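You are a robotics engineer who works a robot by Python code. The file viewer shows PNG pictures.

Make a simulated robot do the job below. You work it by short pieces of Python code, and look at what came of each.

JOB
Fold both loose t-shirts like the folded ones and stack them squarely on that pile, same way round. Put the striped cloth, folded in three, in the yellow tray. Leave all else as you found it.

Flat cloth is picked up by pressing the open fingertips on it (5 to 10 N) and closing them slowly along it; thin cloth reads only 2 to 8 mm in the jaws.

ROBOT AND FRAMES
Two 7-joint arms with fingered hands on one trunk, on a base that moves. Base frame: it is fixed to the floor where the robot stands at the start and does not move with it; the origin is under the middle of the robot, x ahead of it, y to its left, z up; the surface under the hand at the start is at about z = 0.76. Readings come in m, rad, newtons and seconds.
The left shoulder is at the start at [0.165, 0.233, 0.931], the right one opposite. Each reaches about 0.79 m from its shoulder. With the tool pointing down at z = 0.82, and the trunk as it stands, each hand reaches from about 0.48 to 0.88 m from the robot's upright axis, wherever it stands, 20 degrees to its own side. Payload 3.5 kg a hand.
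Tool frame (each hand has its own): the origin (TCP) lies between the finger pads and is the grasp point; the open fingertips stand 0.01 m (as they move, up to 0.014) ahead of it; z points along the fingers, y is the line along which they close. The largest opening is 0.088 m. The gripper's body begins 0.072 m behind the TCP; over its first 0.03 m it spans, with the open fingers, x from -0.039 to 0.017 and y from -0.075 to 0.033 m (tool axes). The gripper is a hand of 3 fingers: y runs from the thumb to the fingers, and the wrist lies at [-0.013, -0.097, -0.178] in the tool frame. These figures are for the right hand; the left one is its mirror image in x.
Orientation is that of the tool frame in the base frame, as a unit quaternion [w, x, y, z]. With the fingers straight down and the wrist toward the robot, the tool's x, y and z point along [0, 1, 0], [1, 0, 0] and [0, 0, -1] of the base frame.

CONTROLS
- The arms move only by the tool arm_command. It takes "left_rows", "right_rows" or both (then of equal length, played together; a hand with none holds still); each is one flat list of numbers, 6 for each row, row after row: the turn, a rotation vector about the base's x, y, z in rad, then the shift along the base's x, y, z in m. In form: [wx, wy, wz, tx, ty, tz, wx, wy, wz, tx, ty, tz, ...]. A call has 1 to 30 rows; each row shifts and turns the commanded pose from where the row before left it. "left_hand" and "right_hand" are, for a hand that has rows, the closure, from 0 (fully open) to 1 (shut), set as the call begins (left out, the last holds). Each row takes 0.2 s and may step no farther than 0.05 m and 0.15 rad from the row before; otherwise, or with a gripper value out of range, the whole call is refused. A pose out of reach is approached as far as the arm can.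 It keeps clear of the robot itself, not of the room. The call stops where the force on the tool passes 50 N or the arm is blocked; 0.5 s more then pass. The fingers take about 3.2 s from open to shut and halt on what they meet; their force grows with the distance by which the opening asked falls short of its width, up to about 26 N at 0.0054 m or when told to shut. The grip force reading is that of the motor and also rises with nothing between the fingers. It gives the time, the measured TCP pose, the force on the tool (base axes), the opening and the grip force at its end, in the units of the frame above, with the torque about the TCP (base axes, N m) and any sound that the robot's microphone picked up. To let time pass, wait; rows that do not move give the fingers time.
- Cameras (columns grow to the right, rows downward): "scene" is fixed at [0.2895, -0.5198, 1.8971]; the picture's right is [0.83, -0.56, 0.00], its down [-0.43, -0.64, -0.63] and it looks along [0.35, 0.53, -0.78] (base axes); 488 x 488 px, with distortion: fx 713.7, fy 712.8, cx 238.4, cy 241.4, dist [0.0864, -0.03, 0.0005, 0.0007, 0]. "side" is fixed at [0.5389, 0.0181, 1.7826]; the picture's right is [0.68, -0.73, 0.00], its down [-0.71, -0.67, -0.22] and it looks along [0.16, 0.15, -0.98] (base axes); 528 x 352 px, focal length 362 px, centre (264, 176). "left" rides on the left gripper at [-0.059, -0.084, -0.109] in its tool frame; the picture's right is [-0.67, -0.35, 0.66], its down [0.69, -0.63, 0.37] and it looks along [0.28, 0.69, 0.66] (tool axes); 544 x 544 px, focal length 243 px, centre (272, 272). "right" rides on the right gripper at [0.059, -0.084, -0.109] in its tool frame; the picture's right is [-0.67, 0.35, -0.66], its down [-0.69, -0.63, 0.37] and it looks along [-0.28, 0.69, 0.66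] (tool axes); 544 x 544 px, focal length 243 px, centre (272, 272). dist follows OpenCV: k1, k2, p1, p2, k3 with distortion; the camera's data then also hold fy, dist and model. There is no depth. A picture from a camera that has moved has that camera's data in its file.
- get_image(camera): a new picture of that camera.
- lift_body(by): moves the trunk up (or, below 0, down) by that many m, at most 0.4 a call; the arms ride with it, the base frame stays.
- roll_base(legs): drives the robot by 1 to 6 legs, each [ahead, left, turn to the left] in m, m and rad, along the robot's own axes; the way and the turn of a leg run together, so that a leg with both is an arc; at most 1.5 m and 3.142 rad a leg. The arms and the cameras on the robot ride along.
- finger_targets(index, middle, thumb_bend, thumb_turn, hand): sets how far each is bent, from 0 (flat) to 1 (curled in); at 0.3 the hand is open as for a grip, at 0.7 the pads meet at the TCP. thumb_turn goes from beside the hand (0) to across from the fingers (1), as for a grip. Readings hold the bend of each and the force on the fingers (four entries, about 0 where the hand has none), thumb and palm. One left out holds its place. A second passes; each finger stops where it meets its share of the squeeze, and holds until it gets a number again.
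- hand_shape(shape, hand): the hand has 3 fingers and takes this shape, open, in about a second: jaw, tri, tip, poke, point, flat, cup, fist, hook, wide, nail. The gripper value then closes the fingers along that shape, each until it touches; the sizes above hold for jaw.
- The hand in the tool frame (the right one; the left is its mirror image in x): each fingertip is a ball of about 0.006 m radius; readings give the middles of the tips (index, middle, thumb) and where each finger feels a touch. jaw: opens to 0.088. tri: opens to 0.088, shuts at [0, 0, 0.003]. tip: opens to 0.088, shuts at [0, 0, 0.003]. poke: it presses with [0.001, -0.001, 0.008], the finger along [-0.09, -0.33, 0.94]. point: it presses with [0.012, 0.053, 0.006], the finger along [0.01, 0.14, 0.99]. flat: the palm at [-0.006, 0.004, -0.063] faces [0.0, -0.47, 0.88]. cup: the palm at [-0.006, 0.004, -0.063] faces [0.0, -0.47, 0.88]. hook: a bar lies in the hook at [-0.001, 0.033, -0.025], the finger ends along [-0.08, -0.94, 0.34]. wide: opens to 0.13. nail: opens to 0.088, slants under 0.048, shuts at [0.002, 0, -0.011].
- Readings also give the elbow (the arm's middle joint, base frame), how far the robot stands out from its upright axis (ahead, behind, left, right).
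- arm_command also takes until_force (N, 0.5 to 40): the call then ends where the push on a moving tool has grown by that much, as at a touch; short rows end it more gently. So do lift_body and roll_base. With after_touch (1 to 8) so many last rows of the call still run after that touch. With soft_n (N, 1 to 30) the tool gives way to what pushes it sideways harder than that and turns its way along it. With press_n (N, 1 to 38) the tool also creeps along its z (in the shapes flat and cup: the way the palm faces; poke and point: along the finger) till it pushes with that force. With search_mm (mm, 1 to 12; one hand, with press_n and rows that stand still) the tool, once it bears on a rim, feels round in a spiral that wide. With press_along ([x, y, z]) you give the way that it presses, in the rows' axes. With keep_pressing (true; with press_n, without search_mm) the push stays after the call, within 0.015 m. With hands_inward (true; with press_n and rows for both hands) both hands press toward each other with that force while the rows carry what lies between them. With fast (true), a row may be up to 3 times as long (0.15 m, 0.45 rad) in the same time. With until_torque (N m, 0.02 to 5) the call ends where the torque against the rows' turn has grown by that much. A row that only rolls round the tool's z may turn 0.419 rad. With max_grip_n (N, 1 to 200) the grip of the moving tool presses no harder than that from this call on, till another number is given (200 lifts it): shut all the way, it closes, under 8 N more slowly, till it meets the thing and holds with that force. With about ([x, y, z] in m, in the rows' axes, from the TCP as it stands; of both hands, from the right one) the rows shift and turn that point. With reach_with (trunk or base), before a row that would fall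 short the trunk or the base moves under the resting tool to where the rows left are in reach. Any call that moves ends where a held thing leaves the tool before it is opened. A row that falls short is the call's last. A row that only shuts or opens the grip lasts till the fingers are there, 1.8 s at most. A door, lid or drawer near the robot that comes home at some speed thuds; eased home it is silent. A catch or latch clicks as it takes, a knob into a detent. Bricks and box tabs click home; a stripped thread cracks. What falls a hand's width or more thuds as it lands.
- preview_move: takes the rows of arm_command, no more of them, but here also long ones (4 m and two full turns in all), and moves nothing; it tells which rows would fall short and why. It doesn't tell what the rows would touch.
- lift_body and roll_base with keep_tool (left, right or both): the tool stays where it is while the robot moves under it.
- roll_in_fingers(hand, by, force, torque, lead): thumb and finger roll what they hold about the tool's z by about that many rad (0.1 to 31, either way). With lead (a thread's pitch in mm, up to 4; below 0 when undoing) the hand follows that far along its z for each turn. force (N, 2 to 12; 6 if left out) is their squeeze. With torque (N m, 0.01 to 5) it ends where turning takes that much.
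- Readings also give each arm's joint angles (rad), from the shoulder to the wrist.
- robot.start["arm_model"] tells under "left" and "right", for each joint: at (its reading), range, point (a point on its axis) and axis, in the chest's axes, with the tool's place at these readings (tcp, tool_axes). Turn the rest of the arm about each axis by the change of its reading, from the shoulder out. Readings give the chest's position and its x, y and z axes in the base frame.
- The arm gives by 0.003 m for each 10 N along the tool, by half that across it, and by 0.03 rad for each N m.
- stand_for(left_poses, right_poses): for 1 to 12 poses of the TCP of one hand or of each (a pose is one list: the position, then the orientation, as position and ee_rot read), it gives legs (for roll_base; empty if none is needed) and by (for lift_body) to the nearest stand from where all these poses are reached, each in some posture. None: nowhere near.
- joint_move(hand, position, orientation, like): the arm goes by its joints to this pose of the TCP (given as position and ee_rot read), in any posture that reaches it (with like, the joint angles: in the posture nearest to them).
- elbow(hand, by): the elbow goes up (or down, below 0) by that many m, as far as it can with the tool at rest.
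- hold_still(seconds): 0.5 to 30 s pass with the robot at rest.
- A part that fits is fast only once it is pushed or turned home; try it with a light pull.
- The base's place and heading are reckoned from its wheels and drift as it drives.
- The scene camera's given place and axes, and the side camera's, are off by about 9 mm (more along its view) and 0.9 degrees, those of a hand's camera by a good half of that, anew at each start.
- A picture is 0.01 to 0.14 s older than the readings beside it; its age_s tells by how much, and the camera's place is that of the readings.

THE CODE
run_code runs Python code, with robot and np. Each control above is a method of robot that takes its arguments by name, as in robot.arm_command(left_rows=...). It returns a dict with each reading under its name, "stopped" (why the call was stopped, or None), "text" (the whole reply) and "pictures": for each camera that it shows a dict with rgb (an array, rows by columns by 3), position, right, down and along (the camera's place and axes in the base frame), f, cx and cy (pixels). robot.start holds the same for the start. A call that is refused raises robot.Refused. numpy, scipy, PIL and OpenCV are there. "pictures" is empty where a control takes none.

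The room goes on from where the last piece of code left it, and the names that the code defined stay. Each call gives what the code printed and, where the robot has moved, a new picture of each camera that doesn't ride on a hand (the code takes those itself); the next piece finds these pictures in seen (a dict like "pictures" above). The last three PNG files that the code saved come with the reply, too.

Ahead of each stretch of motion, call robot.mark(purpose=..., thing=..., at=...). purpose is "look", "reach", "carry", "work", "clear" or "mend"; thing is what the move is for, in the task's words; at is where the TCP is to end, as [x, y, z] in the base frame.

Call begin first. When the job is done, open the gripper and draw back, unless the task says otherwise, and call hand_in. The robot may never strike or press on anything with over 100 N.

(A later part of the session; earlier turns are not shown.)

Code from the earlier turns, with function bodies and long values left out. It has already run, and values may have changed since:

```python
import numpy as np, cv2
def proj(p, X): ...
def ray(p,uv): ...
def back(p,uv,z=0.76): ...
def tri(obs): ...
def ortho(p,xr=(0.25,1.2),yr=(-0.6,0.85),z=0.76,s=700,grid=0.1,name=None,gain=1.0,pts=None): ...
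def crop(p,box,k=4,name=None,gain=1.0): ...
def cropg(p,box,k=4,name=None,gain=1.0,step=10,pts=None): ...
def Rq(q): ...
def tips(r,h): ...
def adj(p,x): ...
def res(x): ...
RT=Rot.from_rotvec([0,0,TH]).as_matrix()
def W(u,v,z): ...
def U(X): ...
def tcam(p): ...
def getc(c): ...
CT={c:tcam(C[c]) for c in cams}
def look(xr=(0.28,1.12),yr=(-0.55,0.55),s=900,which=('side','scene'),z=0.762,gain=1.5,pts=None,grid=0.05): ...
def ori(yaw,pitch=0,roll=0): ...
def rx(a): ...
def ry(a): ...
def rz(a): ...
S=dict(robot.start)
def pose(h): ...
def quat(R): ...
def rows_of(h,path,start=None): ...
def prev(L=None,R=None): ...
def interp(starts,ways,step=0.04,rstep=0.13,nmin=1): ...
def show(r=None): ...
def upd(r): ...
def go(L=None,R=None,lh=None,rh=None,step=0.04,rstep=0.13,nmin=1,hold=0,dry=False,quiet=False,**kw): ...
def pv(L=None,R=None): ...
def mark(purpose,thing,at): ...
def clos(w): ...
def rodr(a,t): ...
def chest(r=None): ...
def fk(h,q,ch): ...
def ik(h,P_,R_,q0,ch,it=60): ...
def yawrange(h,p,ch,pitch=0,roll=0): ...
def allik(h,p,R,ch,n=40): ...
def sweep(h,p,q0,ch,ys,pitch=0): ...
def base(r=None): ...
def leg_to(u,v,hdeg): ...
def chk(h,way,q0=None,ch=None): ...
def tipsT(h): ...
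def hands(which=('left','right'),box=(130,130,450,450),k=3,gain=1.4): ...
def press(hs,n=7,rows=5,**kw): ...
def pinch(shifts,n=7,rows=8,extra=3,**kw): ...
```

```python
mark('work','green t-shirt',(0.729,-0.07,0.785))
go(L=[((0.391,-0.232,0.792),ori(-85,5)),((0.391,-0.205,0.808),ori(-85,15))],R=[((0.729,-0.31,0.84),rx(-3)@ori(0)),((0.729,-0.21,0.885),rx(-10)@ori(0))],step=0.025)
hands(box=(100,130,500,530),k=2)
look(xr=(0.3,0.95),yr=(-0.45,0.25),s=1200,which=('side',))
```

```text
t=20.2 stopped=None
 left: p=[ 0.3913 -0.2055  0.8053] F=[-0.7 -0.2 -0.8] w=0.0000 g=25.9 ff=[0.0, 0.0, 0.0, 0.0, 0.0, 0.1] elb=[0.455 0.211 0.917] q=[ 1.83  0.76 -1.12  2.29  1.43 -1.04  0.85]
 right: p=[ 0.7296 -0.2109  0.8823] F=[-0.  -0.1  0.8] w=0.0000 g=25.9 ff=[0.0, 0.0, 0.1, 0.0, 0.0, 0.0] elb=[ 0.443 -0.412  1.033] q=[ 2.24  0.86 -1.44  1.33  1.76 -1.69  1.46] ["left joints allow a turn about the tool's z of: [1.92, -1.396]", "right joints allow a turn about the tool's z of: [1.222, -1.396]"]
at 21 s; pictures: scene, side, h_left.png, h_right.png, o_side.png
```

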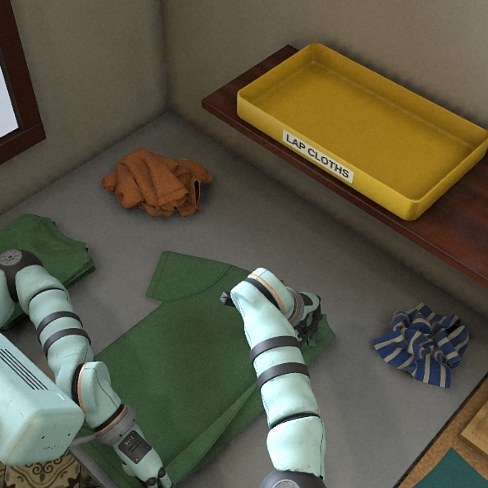

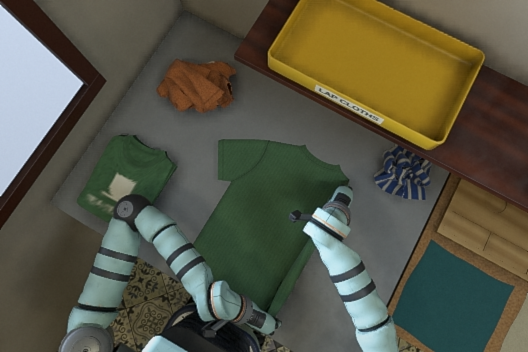

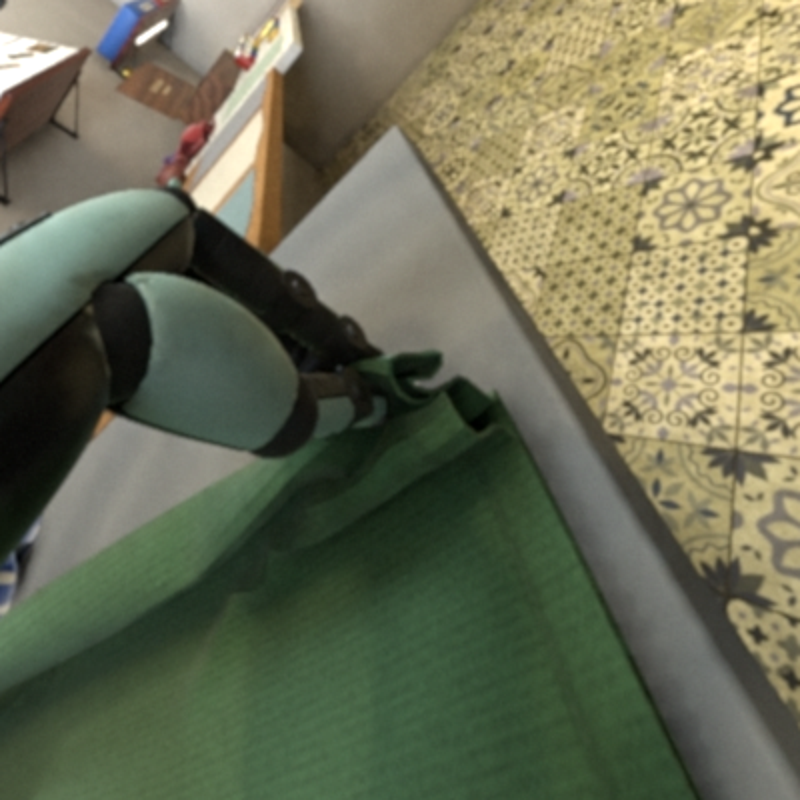

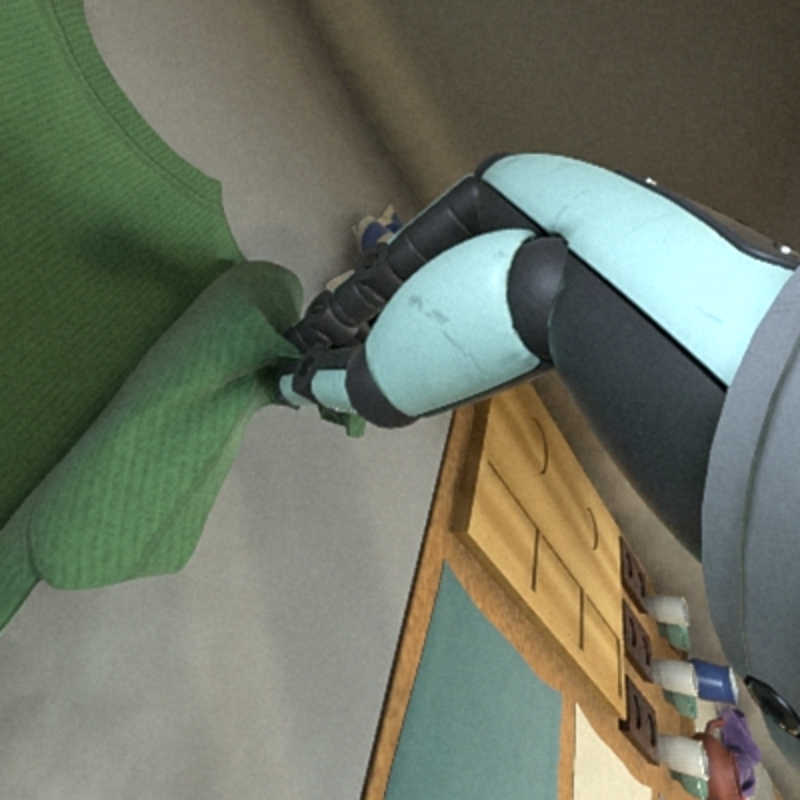

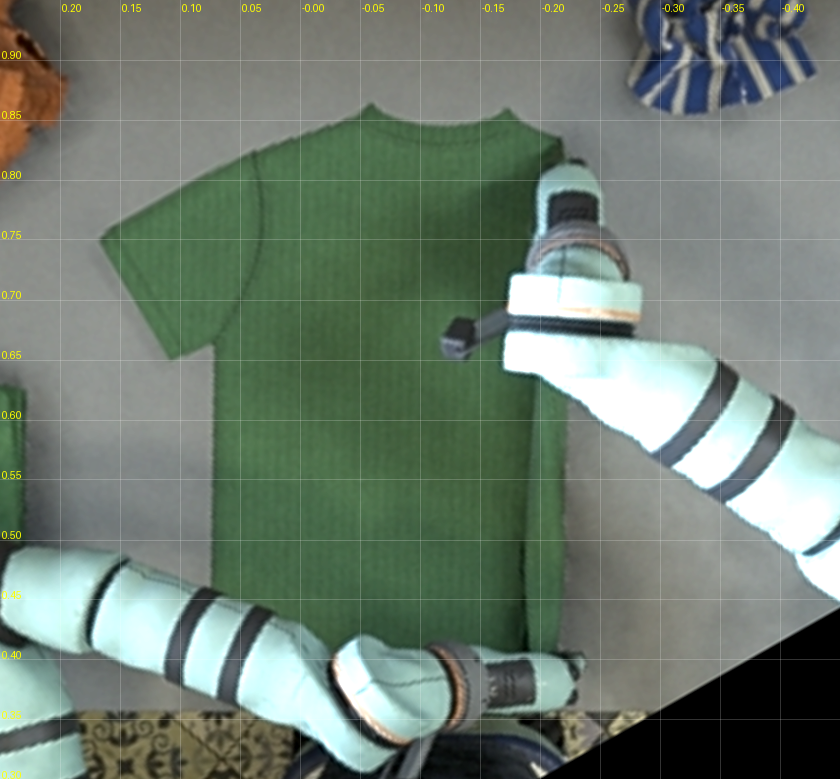

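```python
Lw=[((0.391,-0.175,0.808),ori(-85,25)),((0.391,-0.155,0.792),ori(-85,30))]
Rw=[((0.729,-0.125,0.86),rx(-18)@ori(0)),((0.729,-0.08,0.80),rx(-25)@ori(0))]
go(L=Lw,R=Rw,step=0.025,dry=True)
go(L=Lw,R=Rw,step=0.025)
hands(box=(100,130,500,530),k=2)
look(xr=(0.3,0.95),yr=(-0.45,0.25),s=1200,which=('side',))
```

```text
7 rows: every row is in reach
t=22.9 stopped=stopped in row 7 (left hand): the arm was blocked; the commanded pose is now the measured one
 left: p=[ 0.3908 -0.1546  0.7954] F=[0.5 0.2 0.5] w=0.0000 g=26.3 ff=[0.1, 0.1, 0.0, 0.0, 0.1, 0.0] elb=[0.404 0.299 0.857] q=[ 1.48  0.99 -0.98  2.47  1.22 -0.76  0.64]
 right: p=[ 0.7288 -0.0817  0.8061] F=[0.3 0.5 0.2] w=0.0000 g=25.6 ff=[0.0, 0.0, 0.1, 0.0, 0.0, 0.1] elb=[ 0.45  -0.247  0.989] q=[ 2.24  0.28 -1.57  0.84  1.69 -1.78  1.48] ["left joints allow a turn about the tool's z of: [0.175, -0.175]", "right joints allow a turn about the tool's z of: [0.175, -1.047]", 'the left forearm leant on something, up to 28 N', 'stops so far: 1', 'stopped in row 7 (left hand): the arm was blocked; the commanded pose is now the measured one']
at 23 s; pictures: scene, side, h_left.png, h_right.png, o_side.png
```

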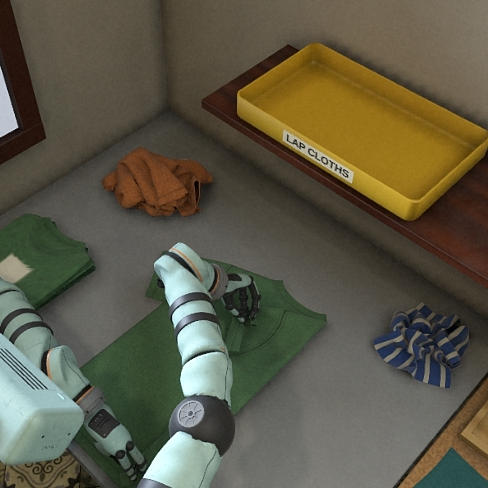

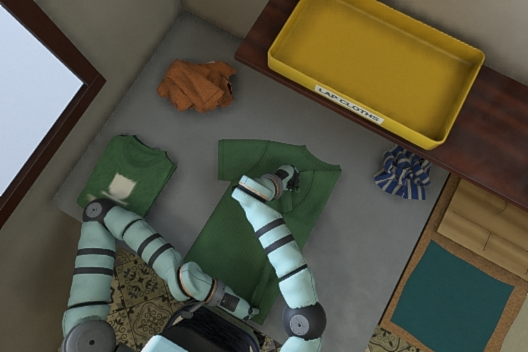

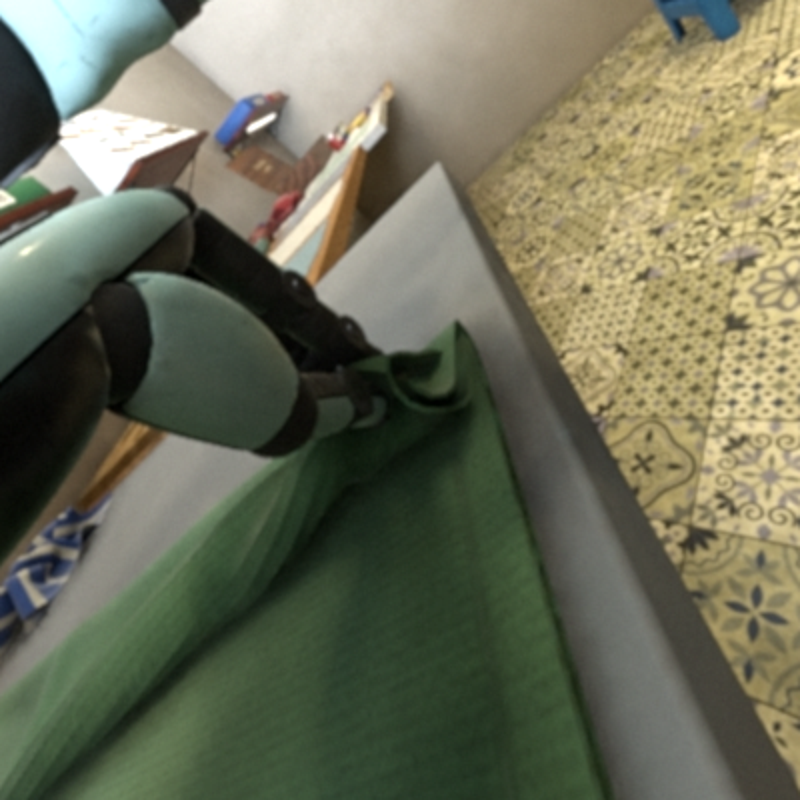

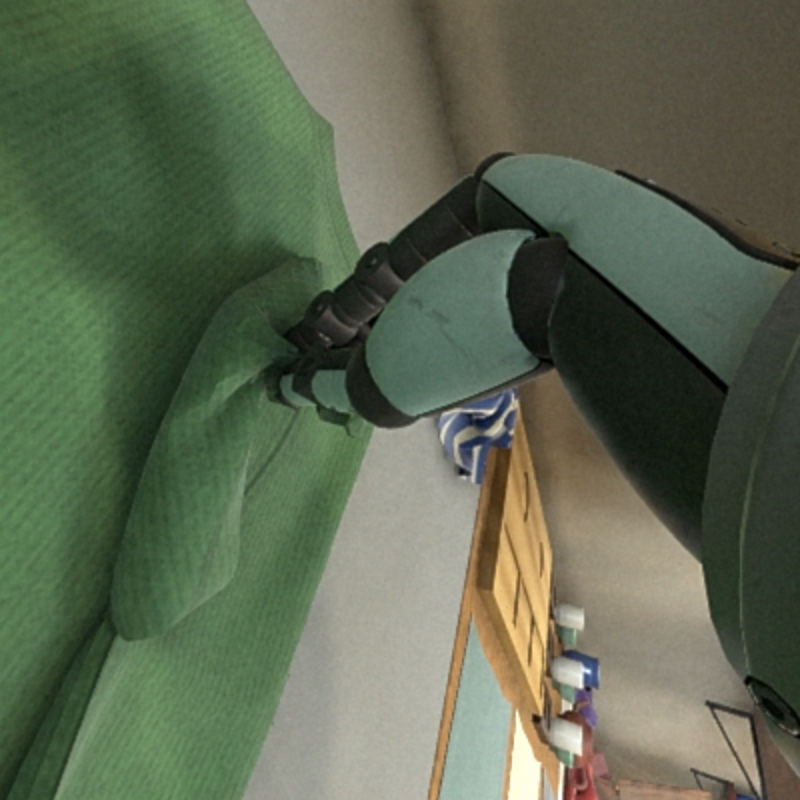

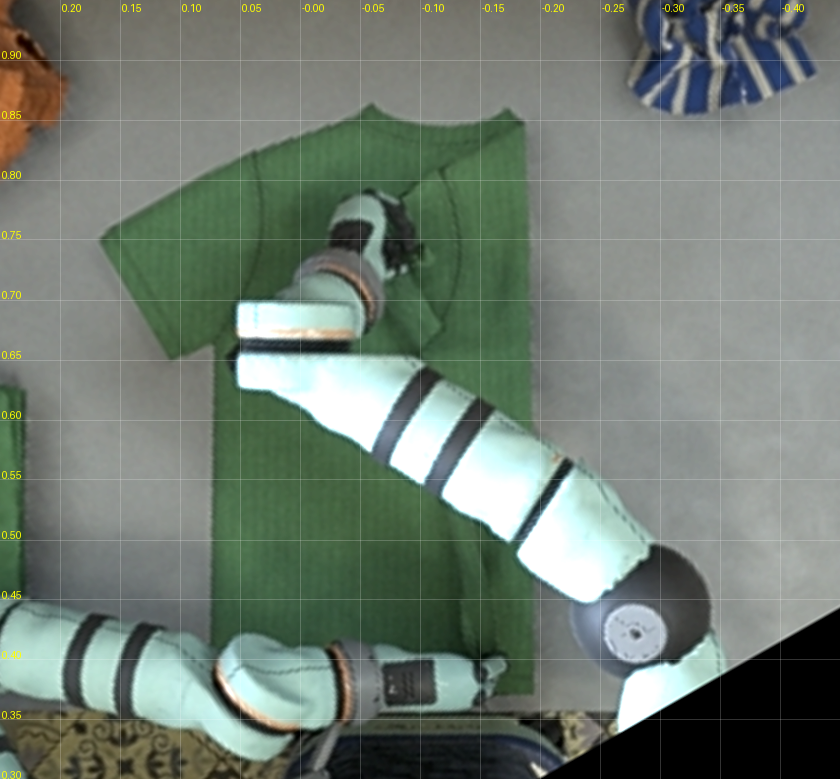

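```python
mark('mend','green t-shirt',(0.729,-0.12,0.82))
go(L=[((0.391,-0.185,0.812),ori(-85,18)),((0.391,-0.20,0.812),ori(-85,12))],R=[((0.729,-0.13,0.86),rx(-25)@ori(0)),((0.729,-0.19,0.892),rx(-25)@ori(0))],step=0.025)
r=upd(robot.elbow(hand='left',by=0.07)); show()
look(xr=(0.3,0.95),yr=(-0.45,0.25),s=1200,which=('side',))
hands(box=(100,130,500,530),k=2)
chk('left',[((0.391,-0.175,0.80),ori(-85,15))]); chk('right',[((0.729,-0.12,0.82),rx(-45)@ori(0))])
```

```text
t=24.6 stopped=None
 left: p=[ 0.3907 -0.2009  0.8122] F=[ 0.6  0.4 -0.9] w=0.0000 g=26.7 ff=[0.0, 0.1, 0.1, 0.0, 0.0, 0.0] elb=[0.456 0.208 0.935] q=[ 1.9   0.77 -1.12  2.28  1.53 -1.08  0.85]
 right: p=[ 0.7287 -0.1909  0.8918] F=[-0.5  0.2 -0.1] w=0.0000 g=26.3 ff=[0.1, 0.0, 0.0, 0.1, 0.1, 0.1] elb=[ 0.451 -0.355  1.04 ] q=[ 2.31  0.67 -1.5   1.18  1.78 -1.9   1.46] ["left joints allow a turn about the tool's z of: [1.745, -1.396]", "right joints allow a turn about the tool's z of: [0.873, -1.222]", 'stops so far: 1']
t=25.4 stopped=None
 left: p=[ 0.3909 -0.2008  0.8123] F=[ 0.9 -0.6 -0.4] w=0.0000 g=25.8 ff=[0.1, 0.0, 0.1, 0.0, 0.0, 0.0] elb=[0.448 0.211 1.001] q=[ 2.13  0.85 -1.37  2.28  1.45 -0.8   0.88]
 right: p=[ 0.7287 -0.1909  0.8921] F=[-0.4 -0.1  0. ] w=0.0000 g=26.0 ff=[0.1, 0.1, 0.1, 0.0, 0.1, 0.0] elb=[ 0.451 -0.354  1.04 ] q=[ 2.31  0.67 -1.5   1.18  1.78 -1.9   1.46] ['stops so far: 1']
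   left [ 0.391 -0.175  0.8  ] [ 2.02  0.95 -1.37  2.36  1.36 -0.74  0.82] e 0.0 elb [0.44 0.25 0.98] wr [ 0.39 -0.03  0.95]
   right [ 0.729 -0.12   0.82 ] [ 2.24  0.18 -1.66  0.69  1.65 -1.97  1.35] e 0.0 elb [ 0.44 -0.22  0.98] wr [ 0.63 -0.    0.95]
at 26 s; pictures: scene, side, o_side.png, h_left.png, h_right.png
```

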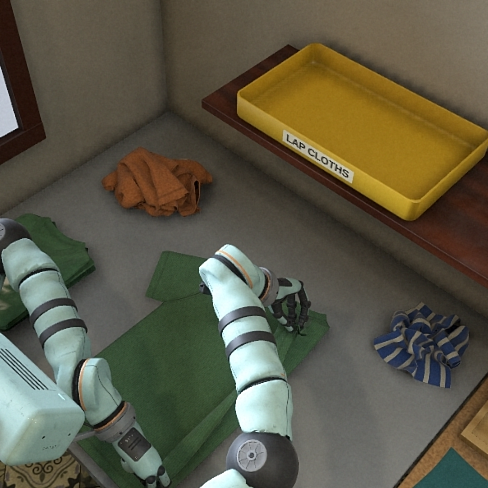

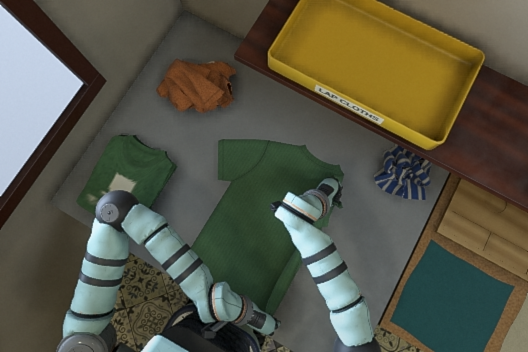

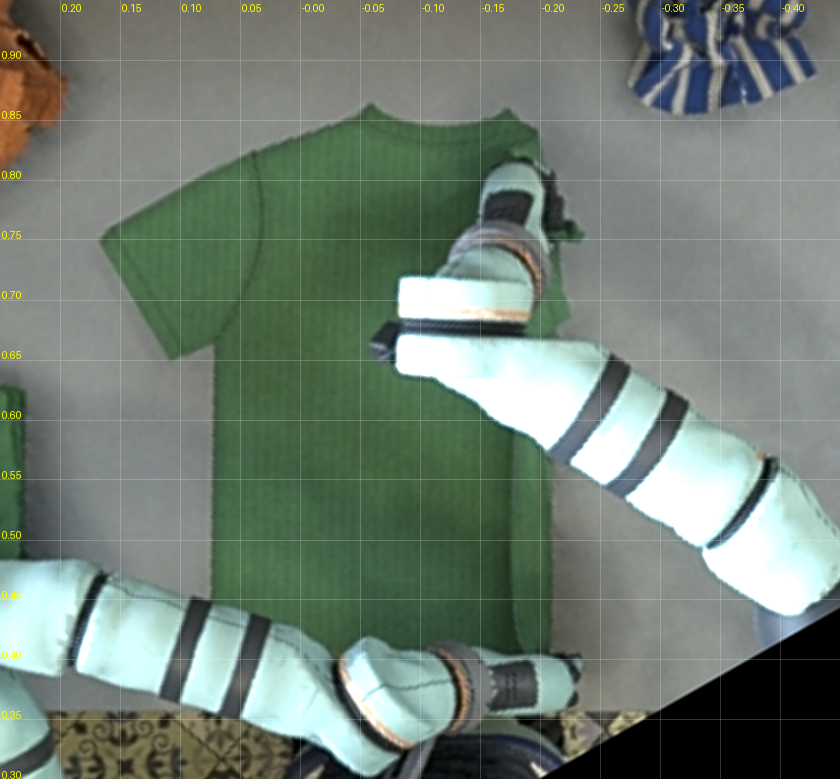

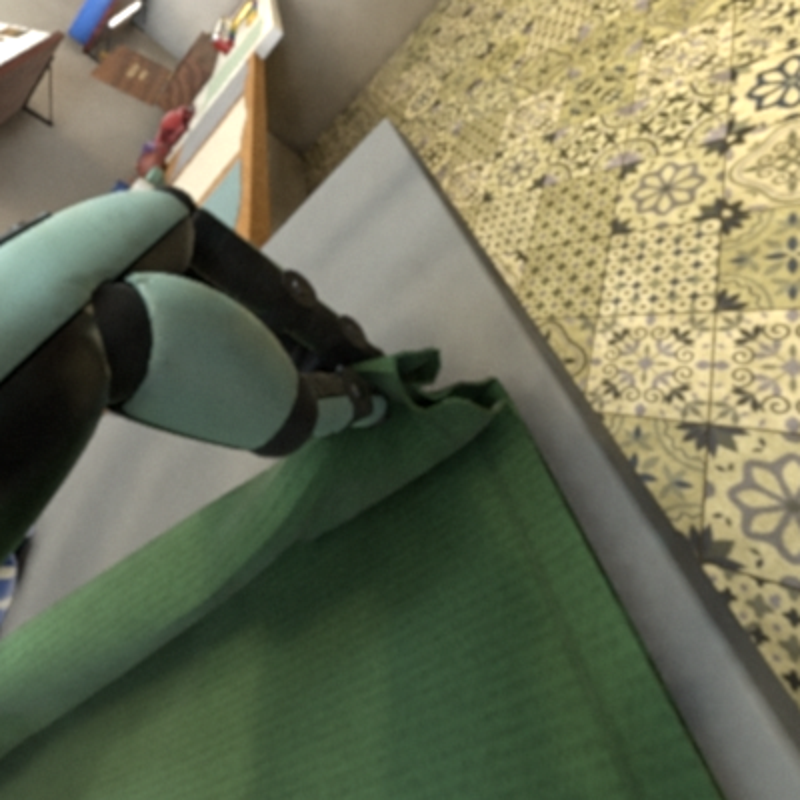

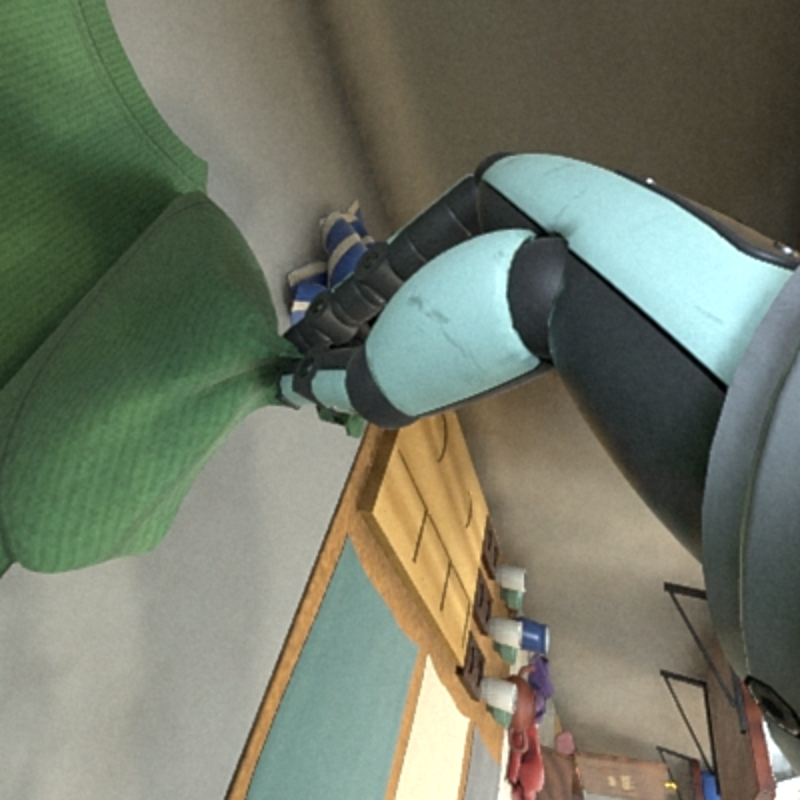

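```python
mark('work','green t-shirt',(0.729,-0.125,0.825))
Lw=[((0.391,-0.20,0.815),ori(-85,15)),((0.391,-0.185,0.808),ori(-85,18)),((0.391,-0.172,0.797),ori(-85,20))]
Rw=[((0.729,-0.208,0.903),rx(-45)@ori(0)),((0.729,-0.155,0.872),rx(-48)@ori(0)),((0.729,-0.122,0.822),rx(-48)@ori(0))]
go(L=Lw,R=Rw,step=0.025,dry=True)
chk('left',Lw); chk('right',Rw)
go(L=Lw,R=Rw,step=0.025)
look(xr=(0.3,0.95),yr=(-0.45,0.25),s=1200,which=('side',))
hands(box=(100,130,500,530),k=2)
```

```text
9 rows: every row is in reach
   left [ 0.391 -0.2    0.815] [ 2.08  0.87 -1.35  2.29  1.4  -0.76  0.86] e 0.0 elb [0.45 0.22 0.99] wr [ 0.39 -0.06  0.96]
   left [ 0.391 -0.185  0.808] [ 2.    0.94 -1.34  2.35  1.31 -0.72  0.85] e 0.0 elb [0.44 0.24 0.97] wr [ 0.39 -0.04  0.95]
   left [ 0.391 -0.172  0.797] [ 1.92  0.99 -1.33  2.39  1.23 -0.68  0.83] e 0.0 elb [0.43 0.26 0.96] wr [ 0.39 -0.02  0.93]
   right [ 0.729 -0.208  0.903] [ 2.34  0.54 -1.62  1.07  1.75 -2.08  1.38] e 0.0 elb [ 0.45 -0.32  1.04] wr [ 0.63 -0.09  1.04]
   right [ 0.729 -0.155  0.872] [ 2.31  0.32 -1.65  0.84  1.71 -2.07  1.36] e 0.0 elb [ 0.45 -0.25  1.01] wr [ 0.63 -0.03  1.  ]
   right [ 0.729 -0.122  0.822] [ 2.24  0.15 -1.67  0.65  1.64 -1.99  1.33] e 0.0 elb [ 0.44 -0.21  0.97] wr [0.63 0.   0.95]
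t=28.4 stopped=None
 left: p=[ 0.3911 -0.1716  0.7969] F=[-0.1  0.2 -0.5] w=0.0000 g=25.8 ff=[0.1, 0.0, 0.0, 0.0, 0.1, 0.1] elb=[0.434 0.261 0.957] q=[ 1.92  0.98 -1.32  2.41  1.22 -0.71  0.86]
 right: p=[ 0.7288 -0.1226  0.822 ] F=[-0.6 -0.1  0.6] w=0.0000 g=26.1 ff=[0.1, 0.1, 0.1, 0.0, 0.1, 0.0] elb=[ 0.442 -0.22   0.979] q=[ 2.25  0.18 -1.66  0.72  1.66 -2.02  1.37] ["left joints allow a turn about the tool's z of: [0.0, -0.524]", "right joints allow a turn about the tool's z of: [0.0, -0.873]", 'stops so far: 1']
at 29 s; pictures: scene, side, o_side.png, h_left.png, h_right.png
```

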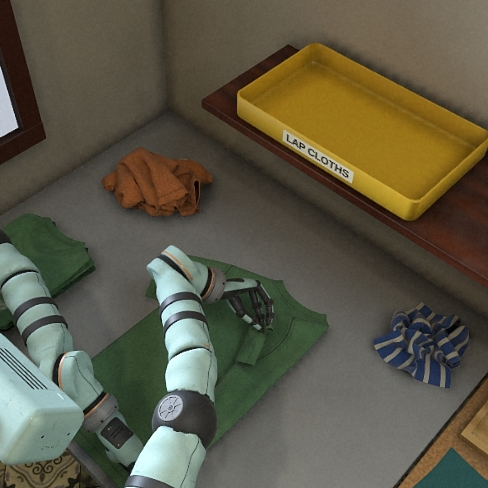

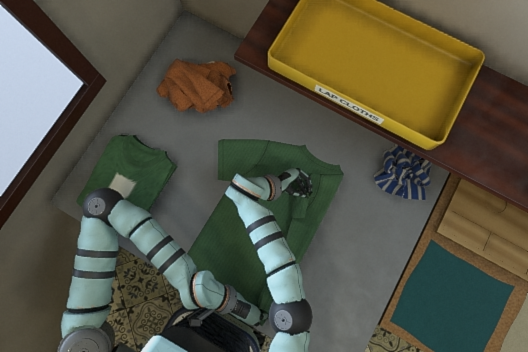

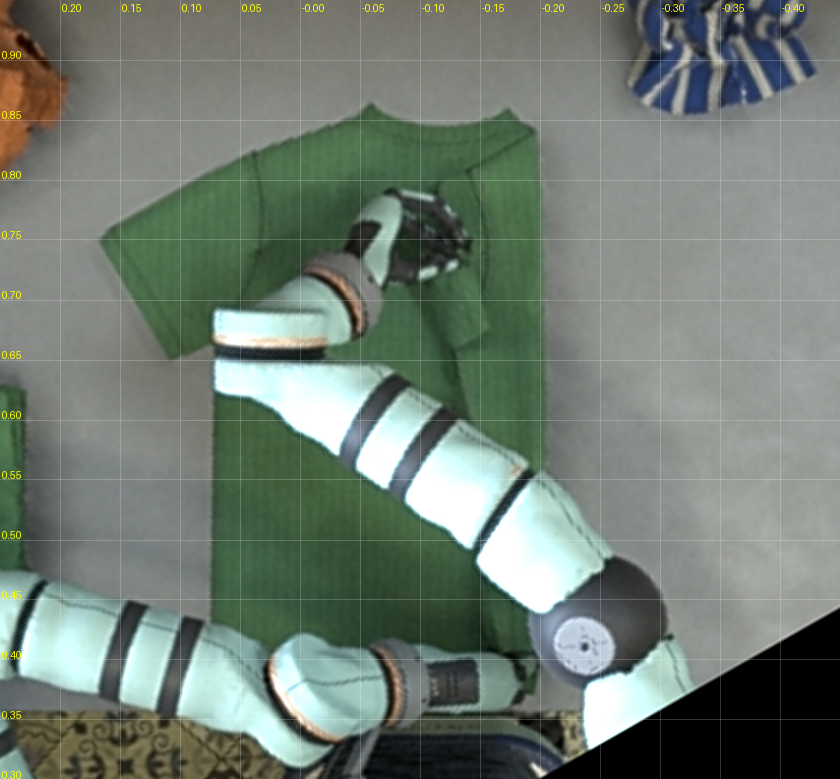

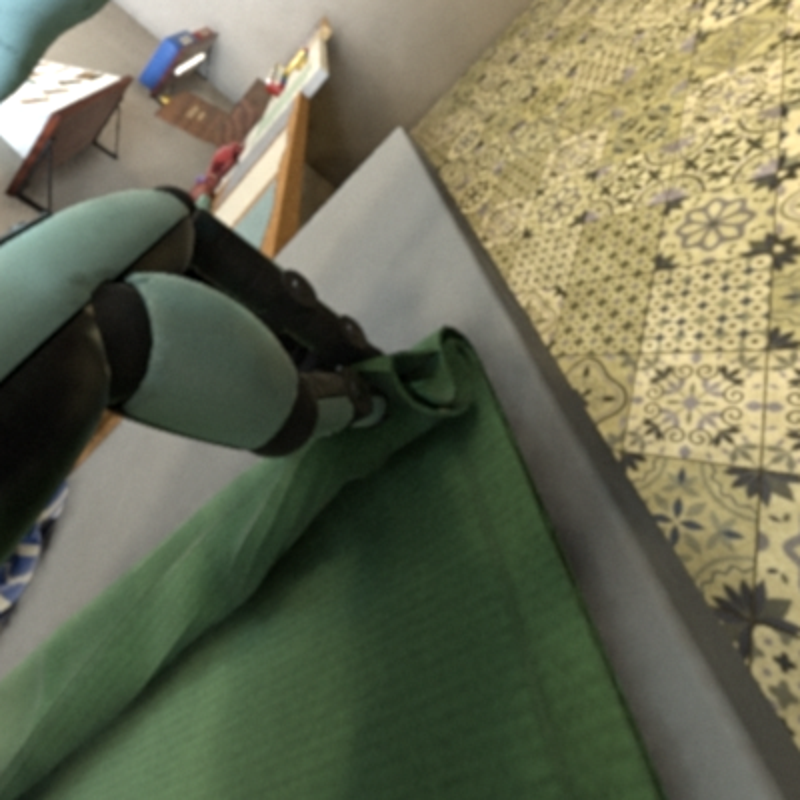

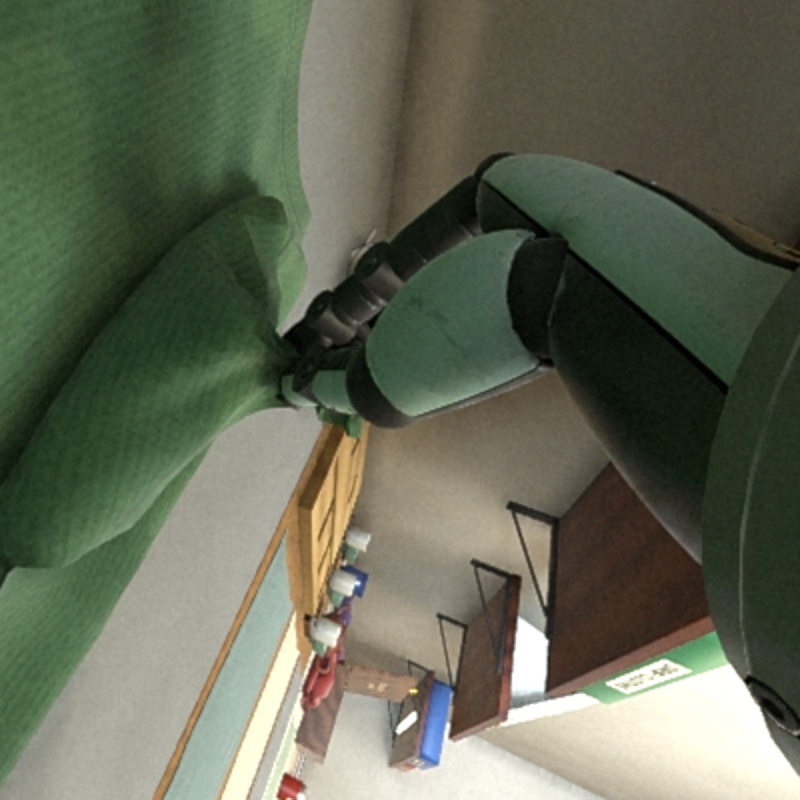

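```python
Lw=[((0.391,-0.152,0.79),ori(-85,10))]
Rw=[((0.729,-0.058,0.80),rx(-24)@ori(0))]
go(L=Lw,R=Rw,step=0.02,dry=True)
chk('left',Lw); chk('right',Rw)
go(L=Lw,R=Rw,step=0.02)
look(xr=(0.3,0.95),yr=(-0.45,0.25),s=1200,which=('side',))
mark('clear','green t-shirt',(0.70,-0.03,0.86))
Lw=[((0.391,-0.14,0.792),ori(-85,8)),((0.391,-0.115,0.80),ori(-85,0)),((0.43,-0.08,0.86),ori(-60,0))]
Rw=[((0.729,-0.052,0.80),rx(-20)@ori(0)),((0.725,-0.035,0.81),rx(-12)@ori(0)),((0.68,-0.10,0.88),ori(0))]
go(L=Lw,R=Rw,step=[0.004,0.012,0.04],dry=True)
chk('left',Lw); chk('right',Rw)
```

```text
4 rows: every row is in reach
   left [ 0.391 -0.152  0.79 ] [ 2.07  1.   -1.42  2.37  1.47 -0.76  0.76] e 0.0 elb [0.43 0.26 0.99] wr [ 0.39 -0.02  0.95]
   right [ 0.729 -0.058  0.8  ] [ 2.22  0.15 -1.54  0.63  1.65 -1.74  1.4 ] e 0.0 elb [ 0.44 -0.21  0.97] wr [0.63 0.   0.97]
t=30.5 stopped=None
 left: p=[ 0.3914 -0.1533  0.7892] F=[ 0.4 -0.1  0.9] w=0.0000 g=25.5 ff=[0.0, 0.0, 0.0, 0.1, 0.1, 0.1] elb=[0.434 0.253 0.992] q=[ 2.06  0.99 -1.4   2.38  1.47 -0.78  0.78]
 right: p=[ 0.7291 -0.0578  0.8004] F=[ 0.1 -0.   0.8] w=0.0000 g=26.2 ff=[0.1, 0.0, 0.0, 0.0, 0.0, 0.1] elb=[ 0.443 -0.218  0.976] q=[ 2.23  0.18 -1.52  0.69  1.64 -1.77  1.44] ["left joints allow a turn about the tool's z of: [0.873, -1.396]", "right joints allow a turn about the tool's z of: [0.0, -1.047]", 'stops so far: 1']
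11 rows: every row is in reach
   left [ 0.391 -0.14   0.792] [ 2.09  1.03 -1.42  2.38  1.55 -0.78  0.71] e 0.0 elb [0.43 0.26 1.  ] wr [ 0.39 -0.02  0.95]
   left [ 0.391 -0.115  0.8  ] [ 2.2   1.06 -1.46  2.37  1.79 -0.88  0.63] e 0.0 elb [0.42 0.26 1.03] wr [ 0.39 -0.02  0.98]
   left [ 0.43 -0.08  0.86] [ 2.4   1.22 -1.49  2.37  1.87 -1.03  1.02] e 0.0 elb [0.38 0.29 1.07] wr [0.39 0.01 1.04]
   right [ 0.729 -0.052  0.8  ] [ 2.21  0.19 -1.5   0.68  1.63 -1.71  1.43] e 0.0 elb [ 0.44 -0.22  0.97] wr [ 0.63 -0.    0.97]
   right [ 0.725 -0.035  0.81 ] [ 2.22  0.24 -1.46  0.76  1.65 -1.65  1.48] e 0.0 elb [ 0.45 -0.23  0.98] wr [ 0.63 -0.01  0.99]
   right [ 0.68 -0.1   0.88] [ 2.25  0.71 -1.37  1.4   1.77 -1.7   1.74] e 0.0 elb [ 0.45 -0.37  1.03] wr [ 0.58 -0.11  1.06]
at 31 s; pictures: scene, side, o_side.png
```

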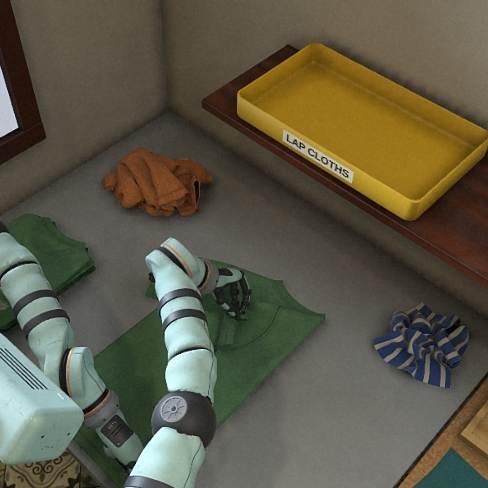

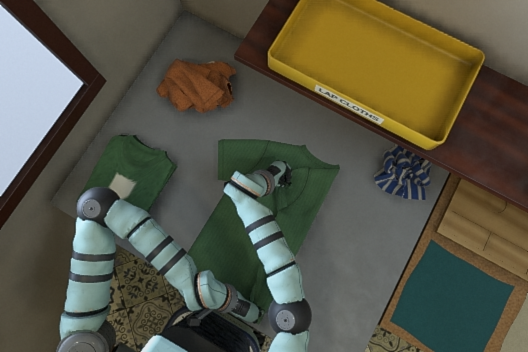

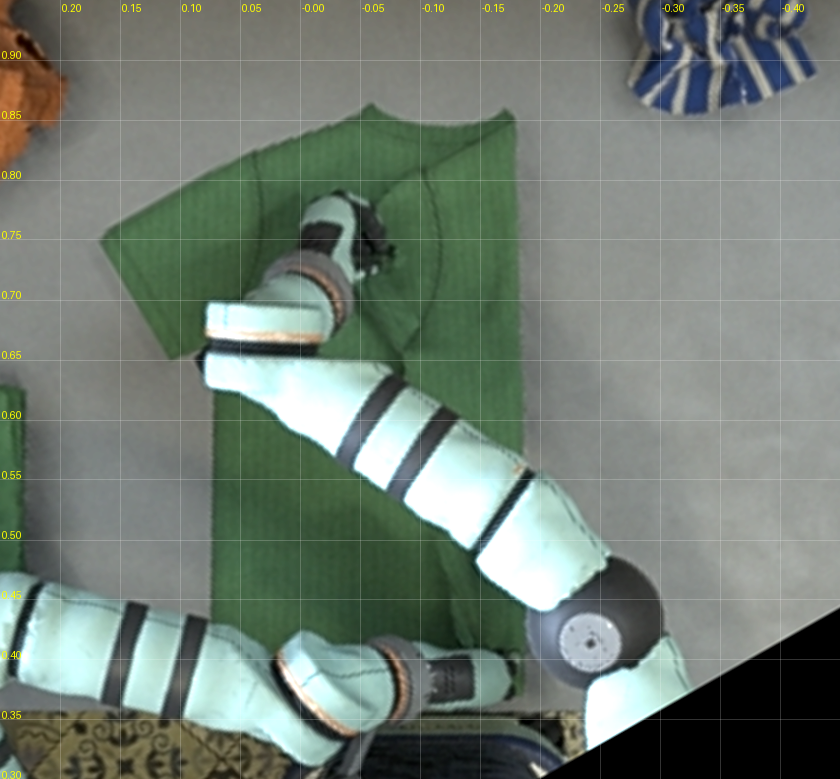

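```python
mark('mend','green t-shirt',(0.729,-0.12,0.80))
Lw=[((0.391,-0.19,0.812),ori(-85,10)),((0.391,-0.228,0.805),ori(-85,10))]
Rw=[((0.729,-0.16,0.885),rx(-25)@ori(0)),((0.729,-0.262,0.878),rx(-25)@ori(0))]
go(L=Lw,R=Rw,step=0.03,quiet=True)
CT['side']=getc('side'); ortho(CT['side'],(0.3,0.95),(-0.45,0.25),0.762,1000,0.05,'o1.png',1.5)
Lw=[((0.391,-0.205,0.806),ori(-85,15)),((0.391,-0.187,0.792),ori(-85,20))]
Rw=[((0.729,-0.19,0.862),rx(-40)@ori(0)),((0.729,-0.122,0.808),rx(-48)@ori(0))]
go(L=Lw,R=Rw,step=0.025)
look(xr=(0.3,0.95),yr=(-0.45,0.25),s=1200)
```

```text
t=36.1 stopped=None
 left: p=[ 0.3913 -0.1859  0.792 ] F=[ 0.6 -1.  -1. ] w=0.0000 g=25.8 ff=[0.1, 0.0, 0.1, 0.0, 0.1, 0.1] elb=[0.443 0.245 0.952] q=[ 1.93  0.92 -1.33  2.37  1.19 -0.73  0.9 ]
 right: p=[ 0.7298 -0.1213  0.808 ] F=[-0.3 -0.4  0.6] w=0.0000 g=25.9 ff=[0.1, 0.0, 0.0, 0.1, 0.0, 0.0] elb=[ 0.442 -0.216  0.969] q=[ 2.22  0.17 -1.67  0.7   1.63 -2.01  1.37] ["left joints allow a turn about the tool's z of: [0.175, -1.222]", "right joints allow a turn about the tool's z of: [0.0, -0.873]", 'stops so far: 1']
at 36 s; pictures: scene, side, o1.png, o_side.png, o_scene.png
```

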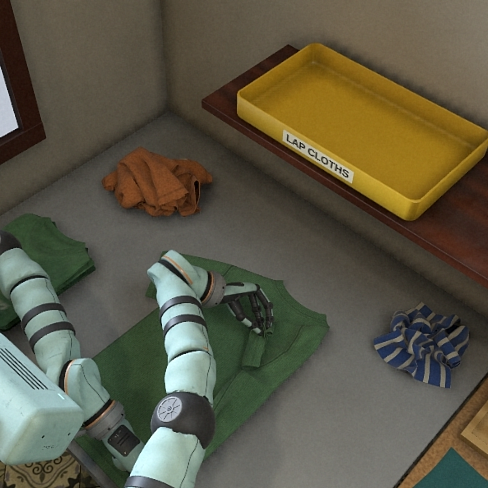

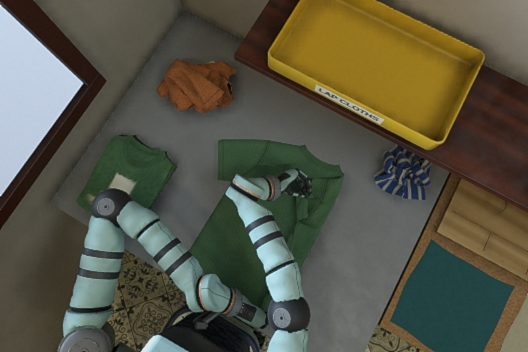

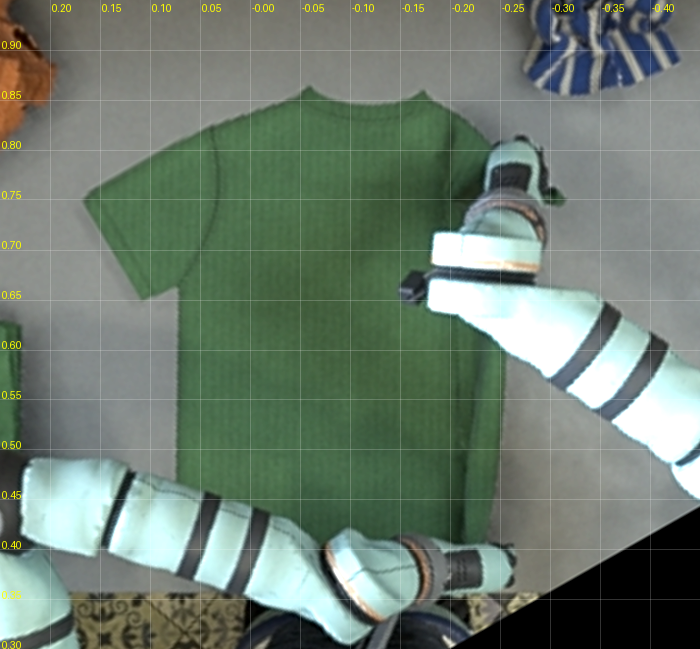

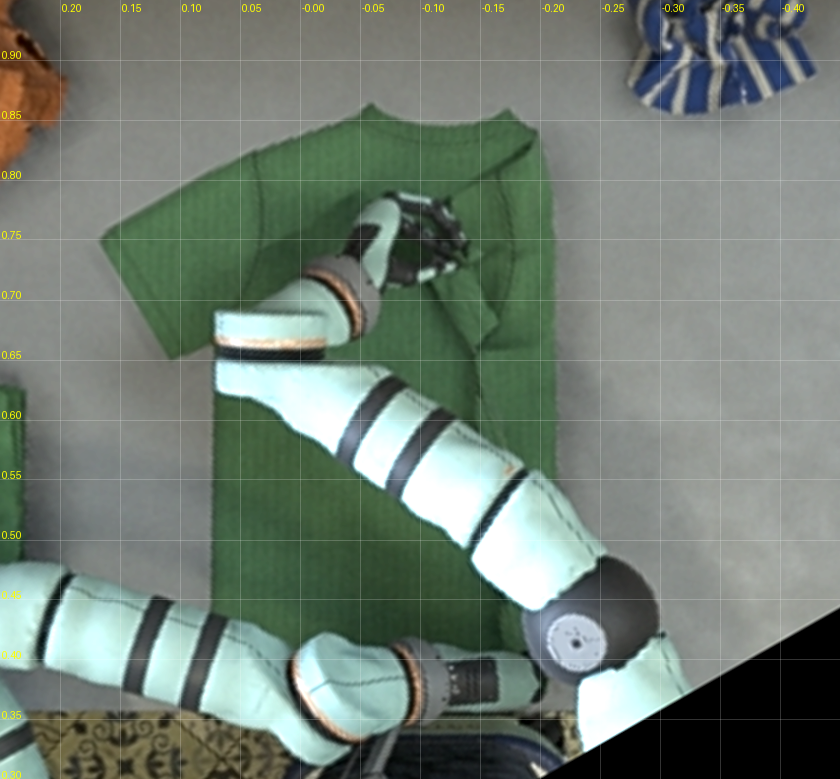

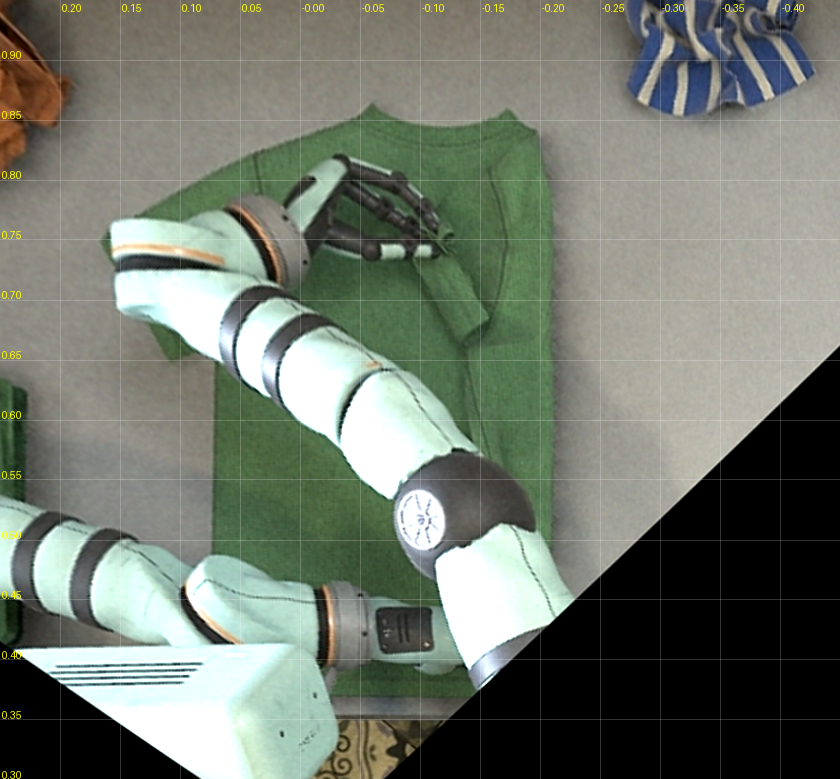

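```python
mark('clear','green t-shirt',(0.66,-0.15,0.88))
Lw=[((0.391,-0.172,0.792),ori(-85,15)),((0.391,-0.125,0.797),ori(-85,0)),((0.45,-0.03,0.88),ori(-45,0))]
Rw=[((0.729,-0.11,0.808),rx(-42)@ori(0)),((0.725,-0.06,0.815),rx(-22)@ori(0)),((0.62,-0.17,0.90),ori(20))]
go(L=Lw,R=Rw,step=[0.004,0.012,0.04],lh=clos(0.04),rh=clos(0.04))
look(xr=(0.3,0.95),yr=(-0.45,0.25),s=1200)
hands(which=('right',),box=(0,0,544,544),k=2)
```

```text
t=40.1 stopped=None
 left: p=[ 0.4489 -0.0307  0.8802] F=[ 0.3 -0.3  0.1] w=0.0407 g=0.1 ff=[0.0, 0.0, 0.1, 0.0, 0.1, 0.0] elb=[0.338 0.329 1.081] q=[ 2.49  1.39 -1.51  2.42  1.93 -1.16  1.2 ]
 right: p=[ 0.6186 -0.1703  0.8997] F=[-1.9  0.   0.9] w=0.0403 g=0.0 ff=[0.1, 0.1, 0.0, 0.1, 0.1, 0.0] elb=[ 0.415 -0.478  1.036] q=[ 2.22  1.09 -1.28  1.83  1.86 -1.54  1.41] ["left joints allow a turn about the tool's z of: [1.396, -1.571]", "right joints allow a turn about the tool's z of: [1.745, -1.745]", 'stops so far: 1']
at 40 s; pictures: scene, side, o_side.png, o_scene.png, h_right.png
```

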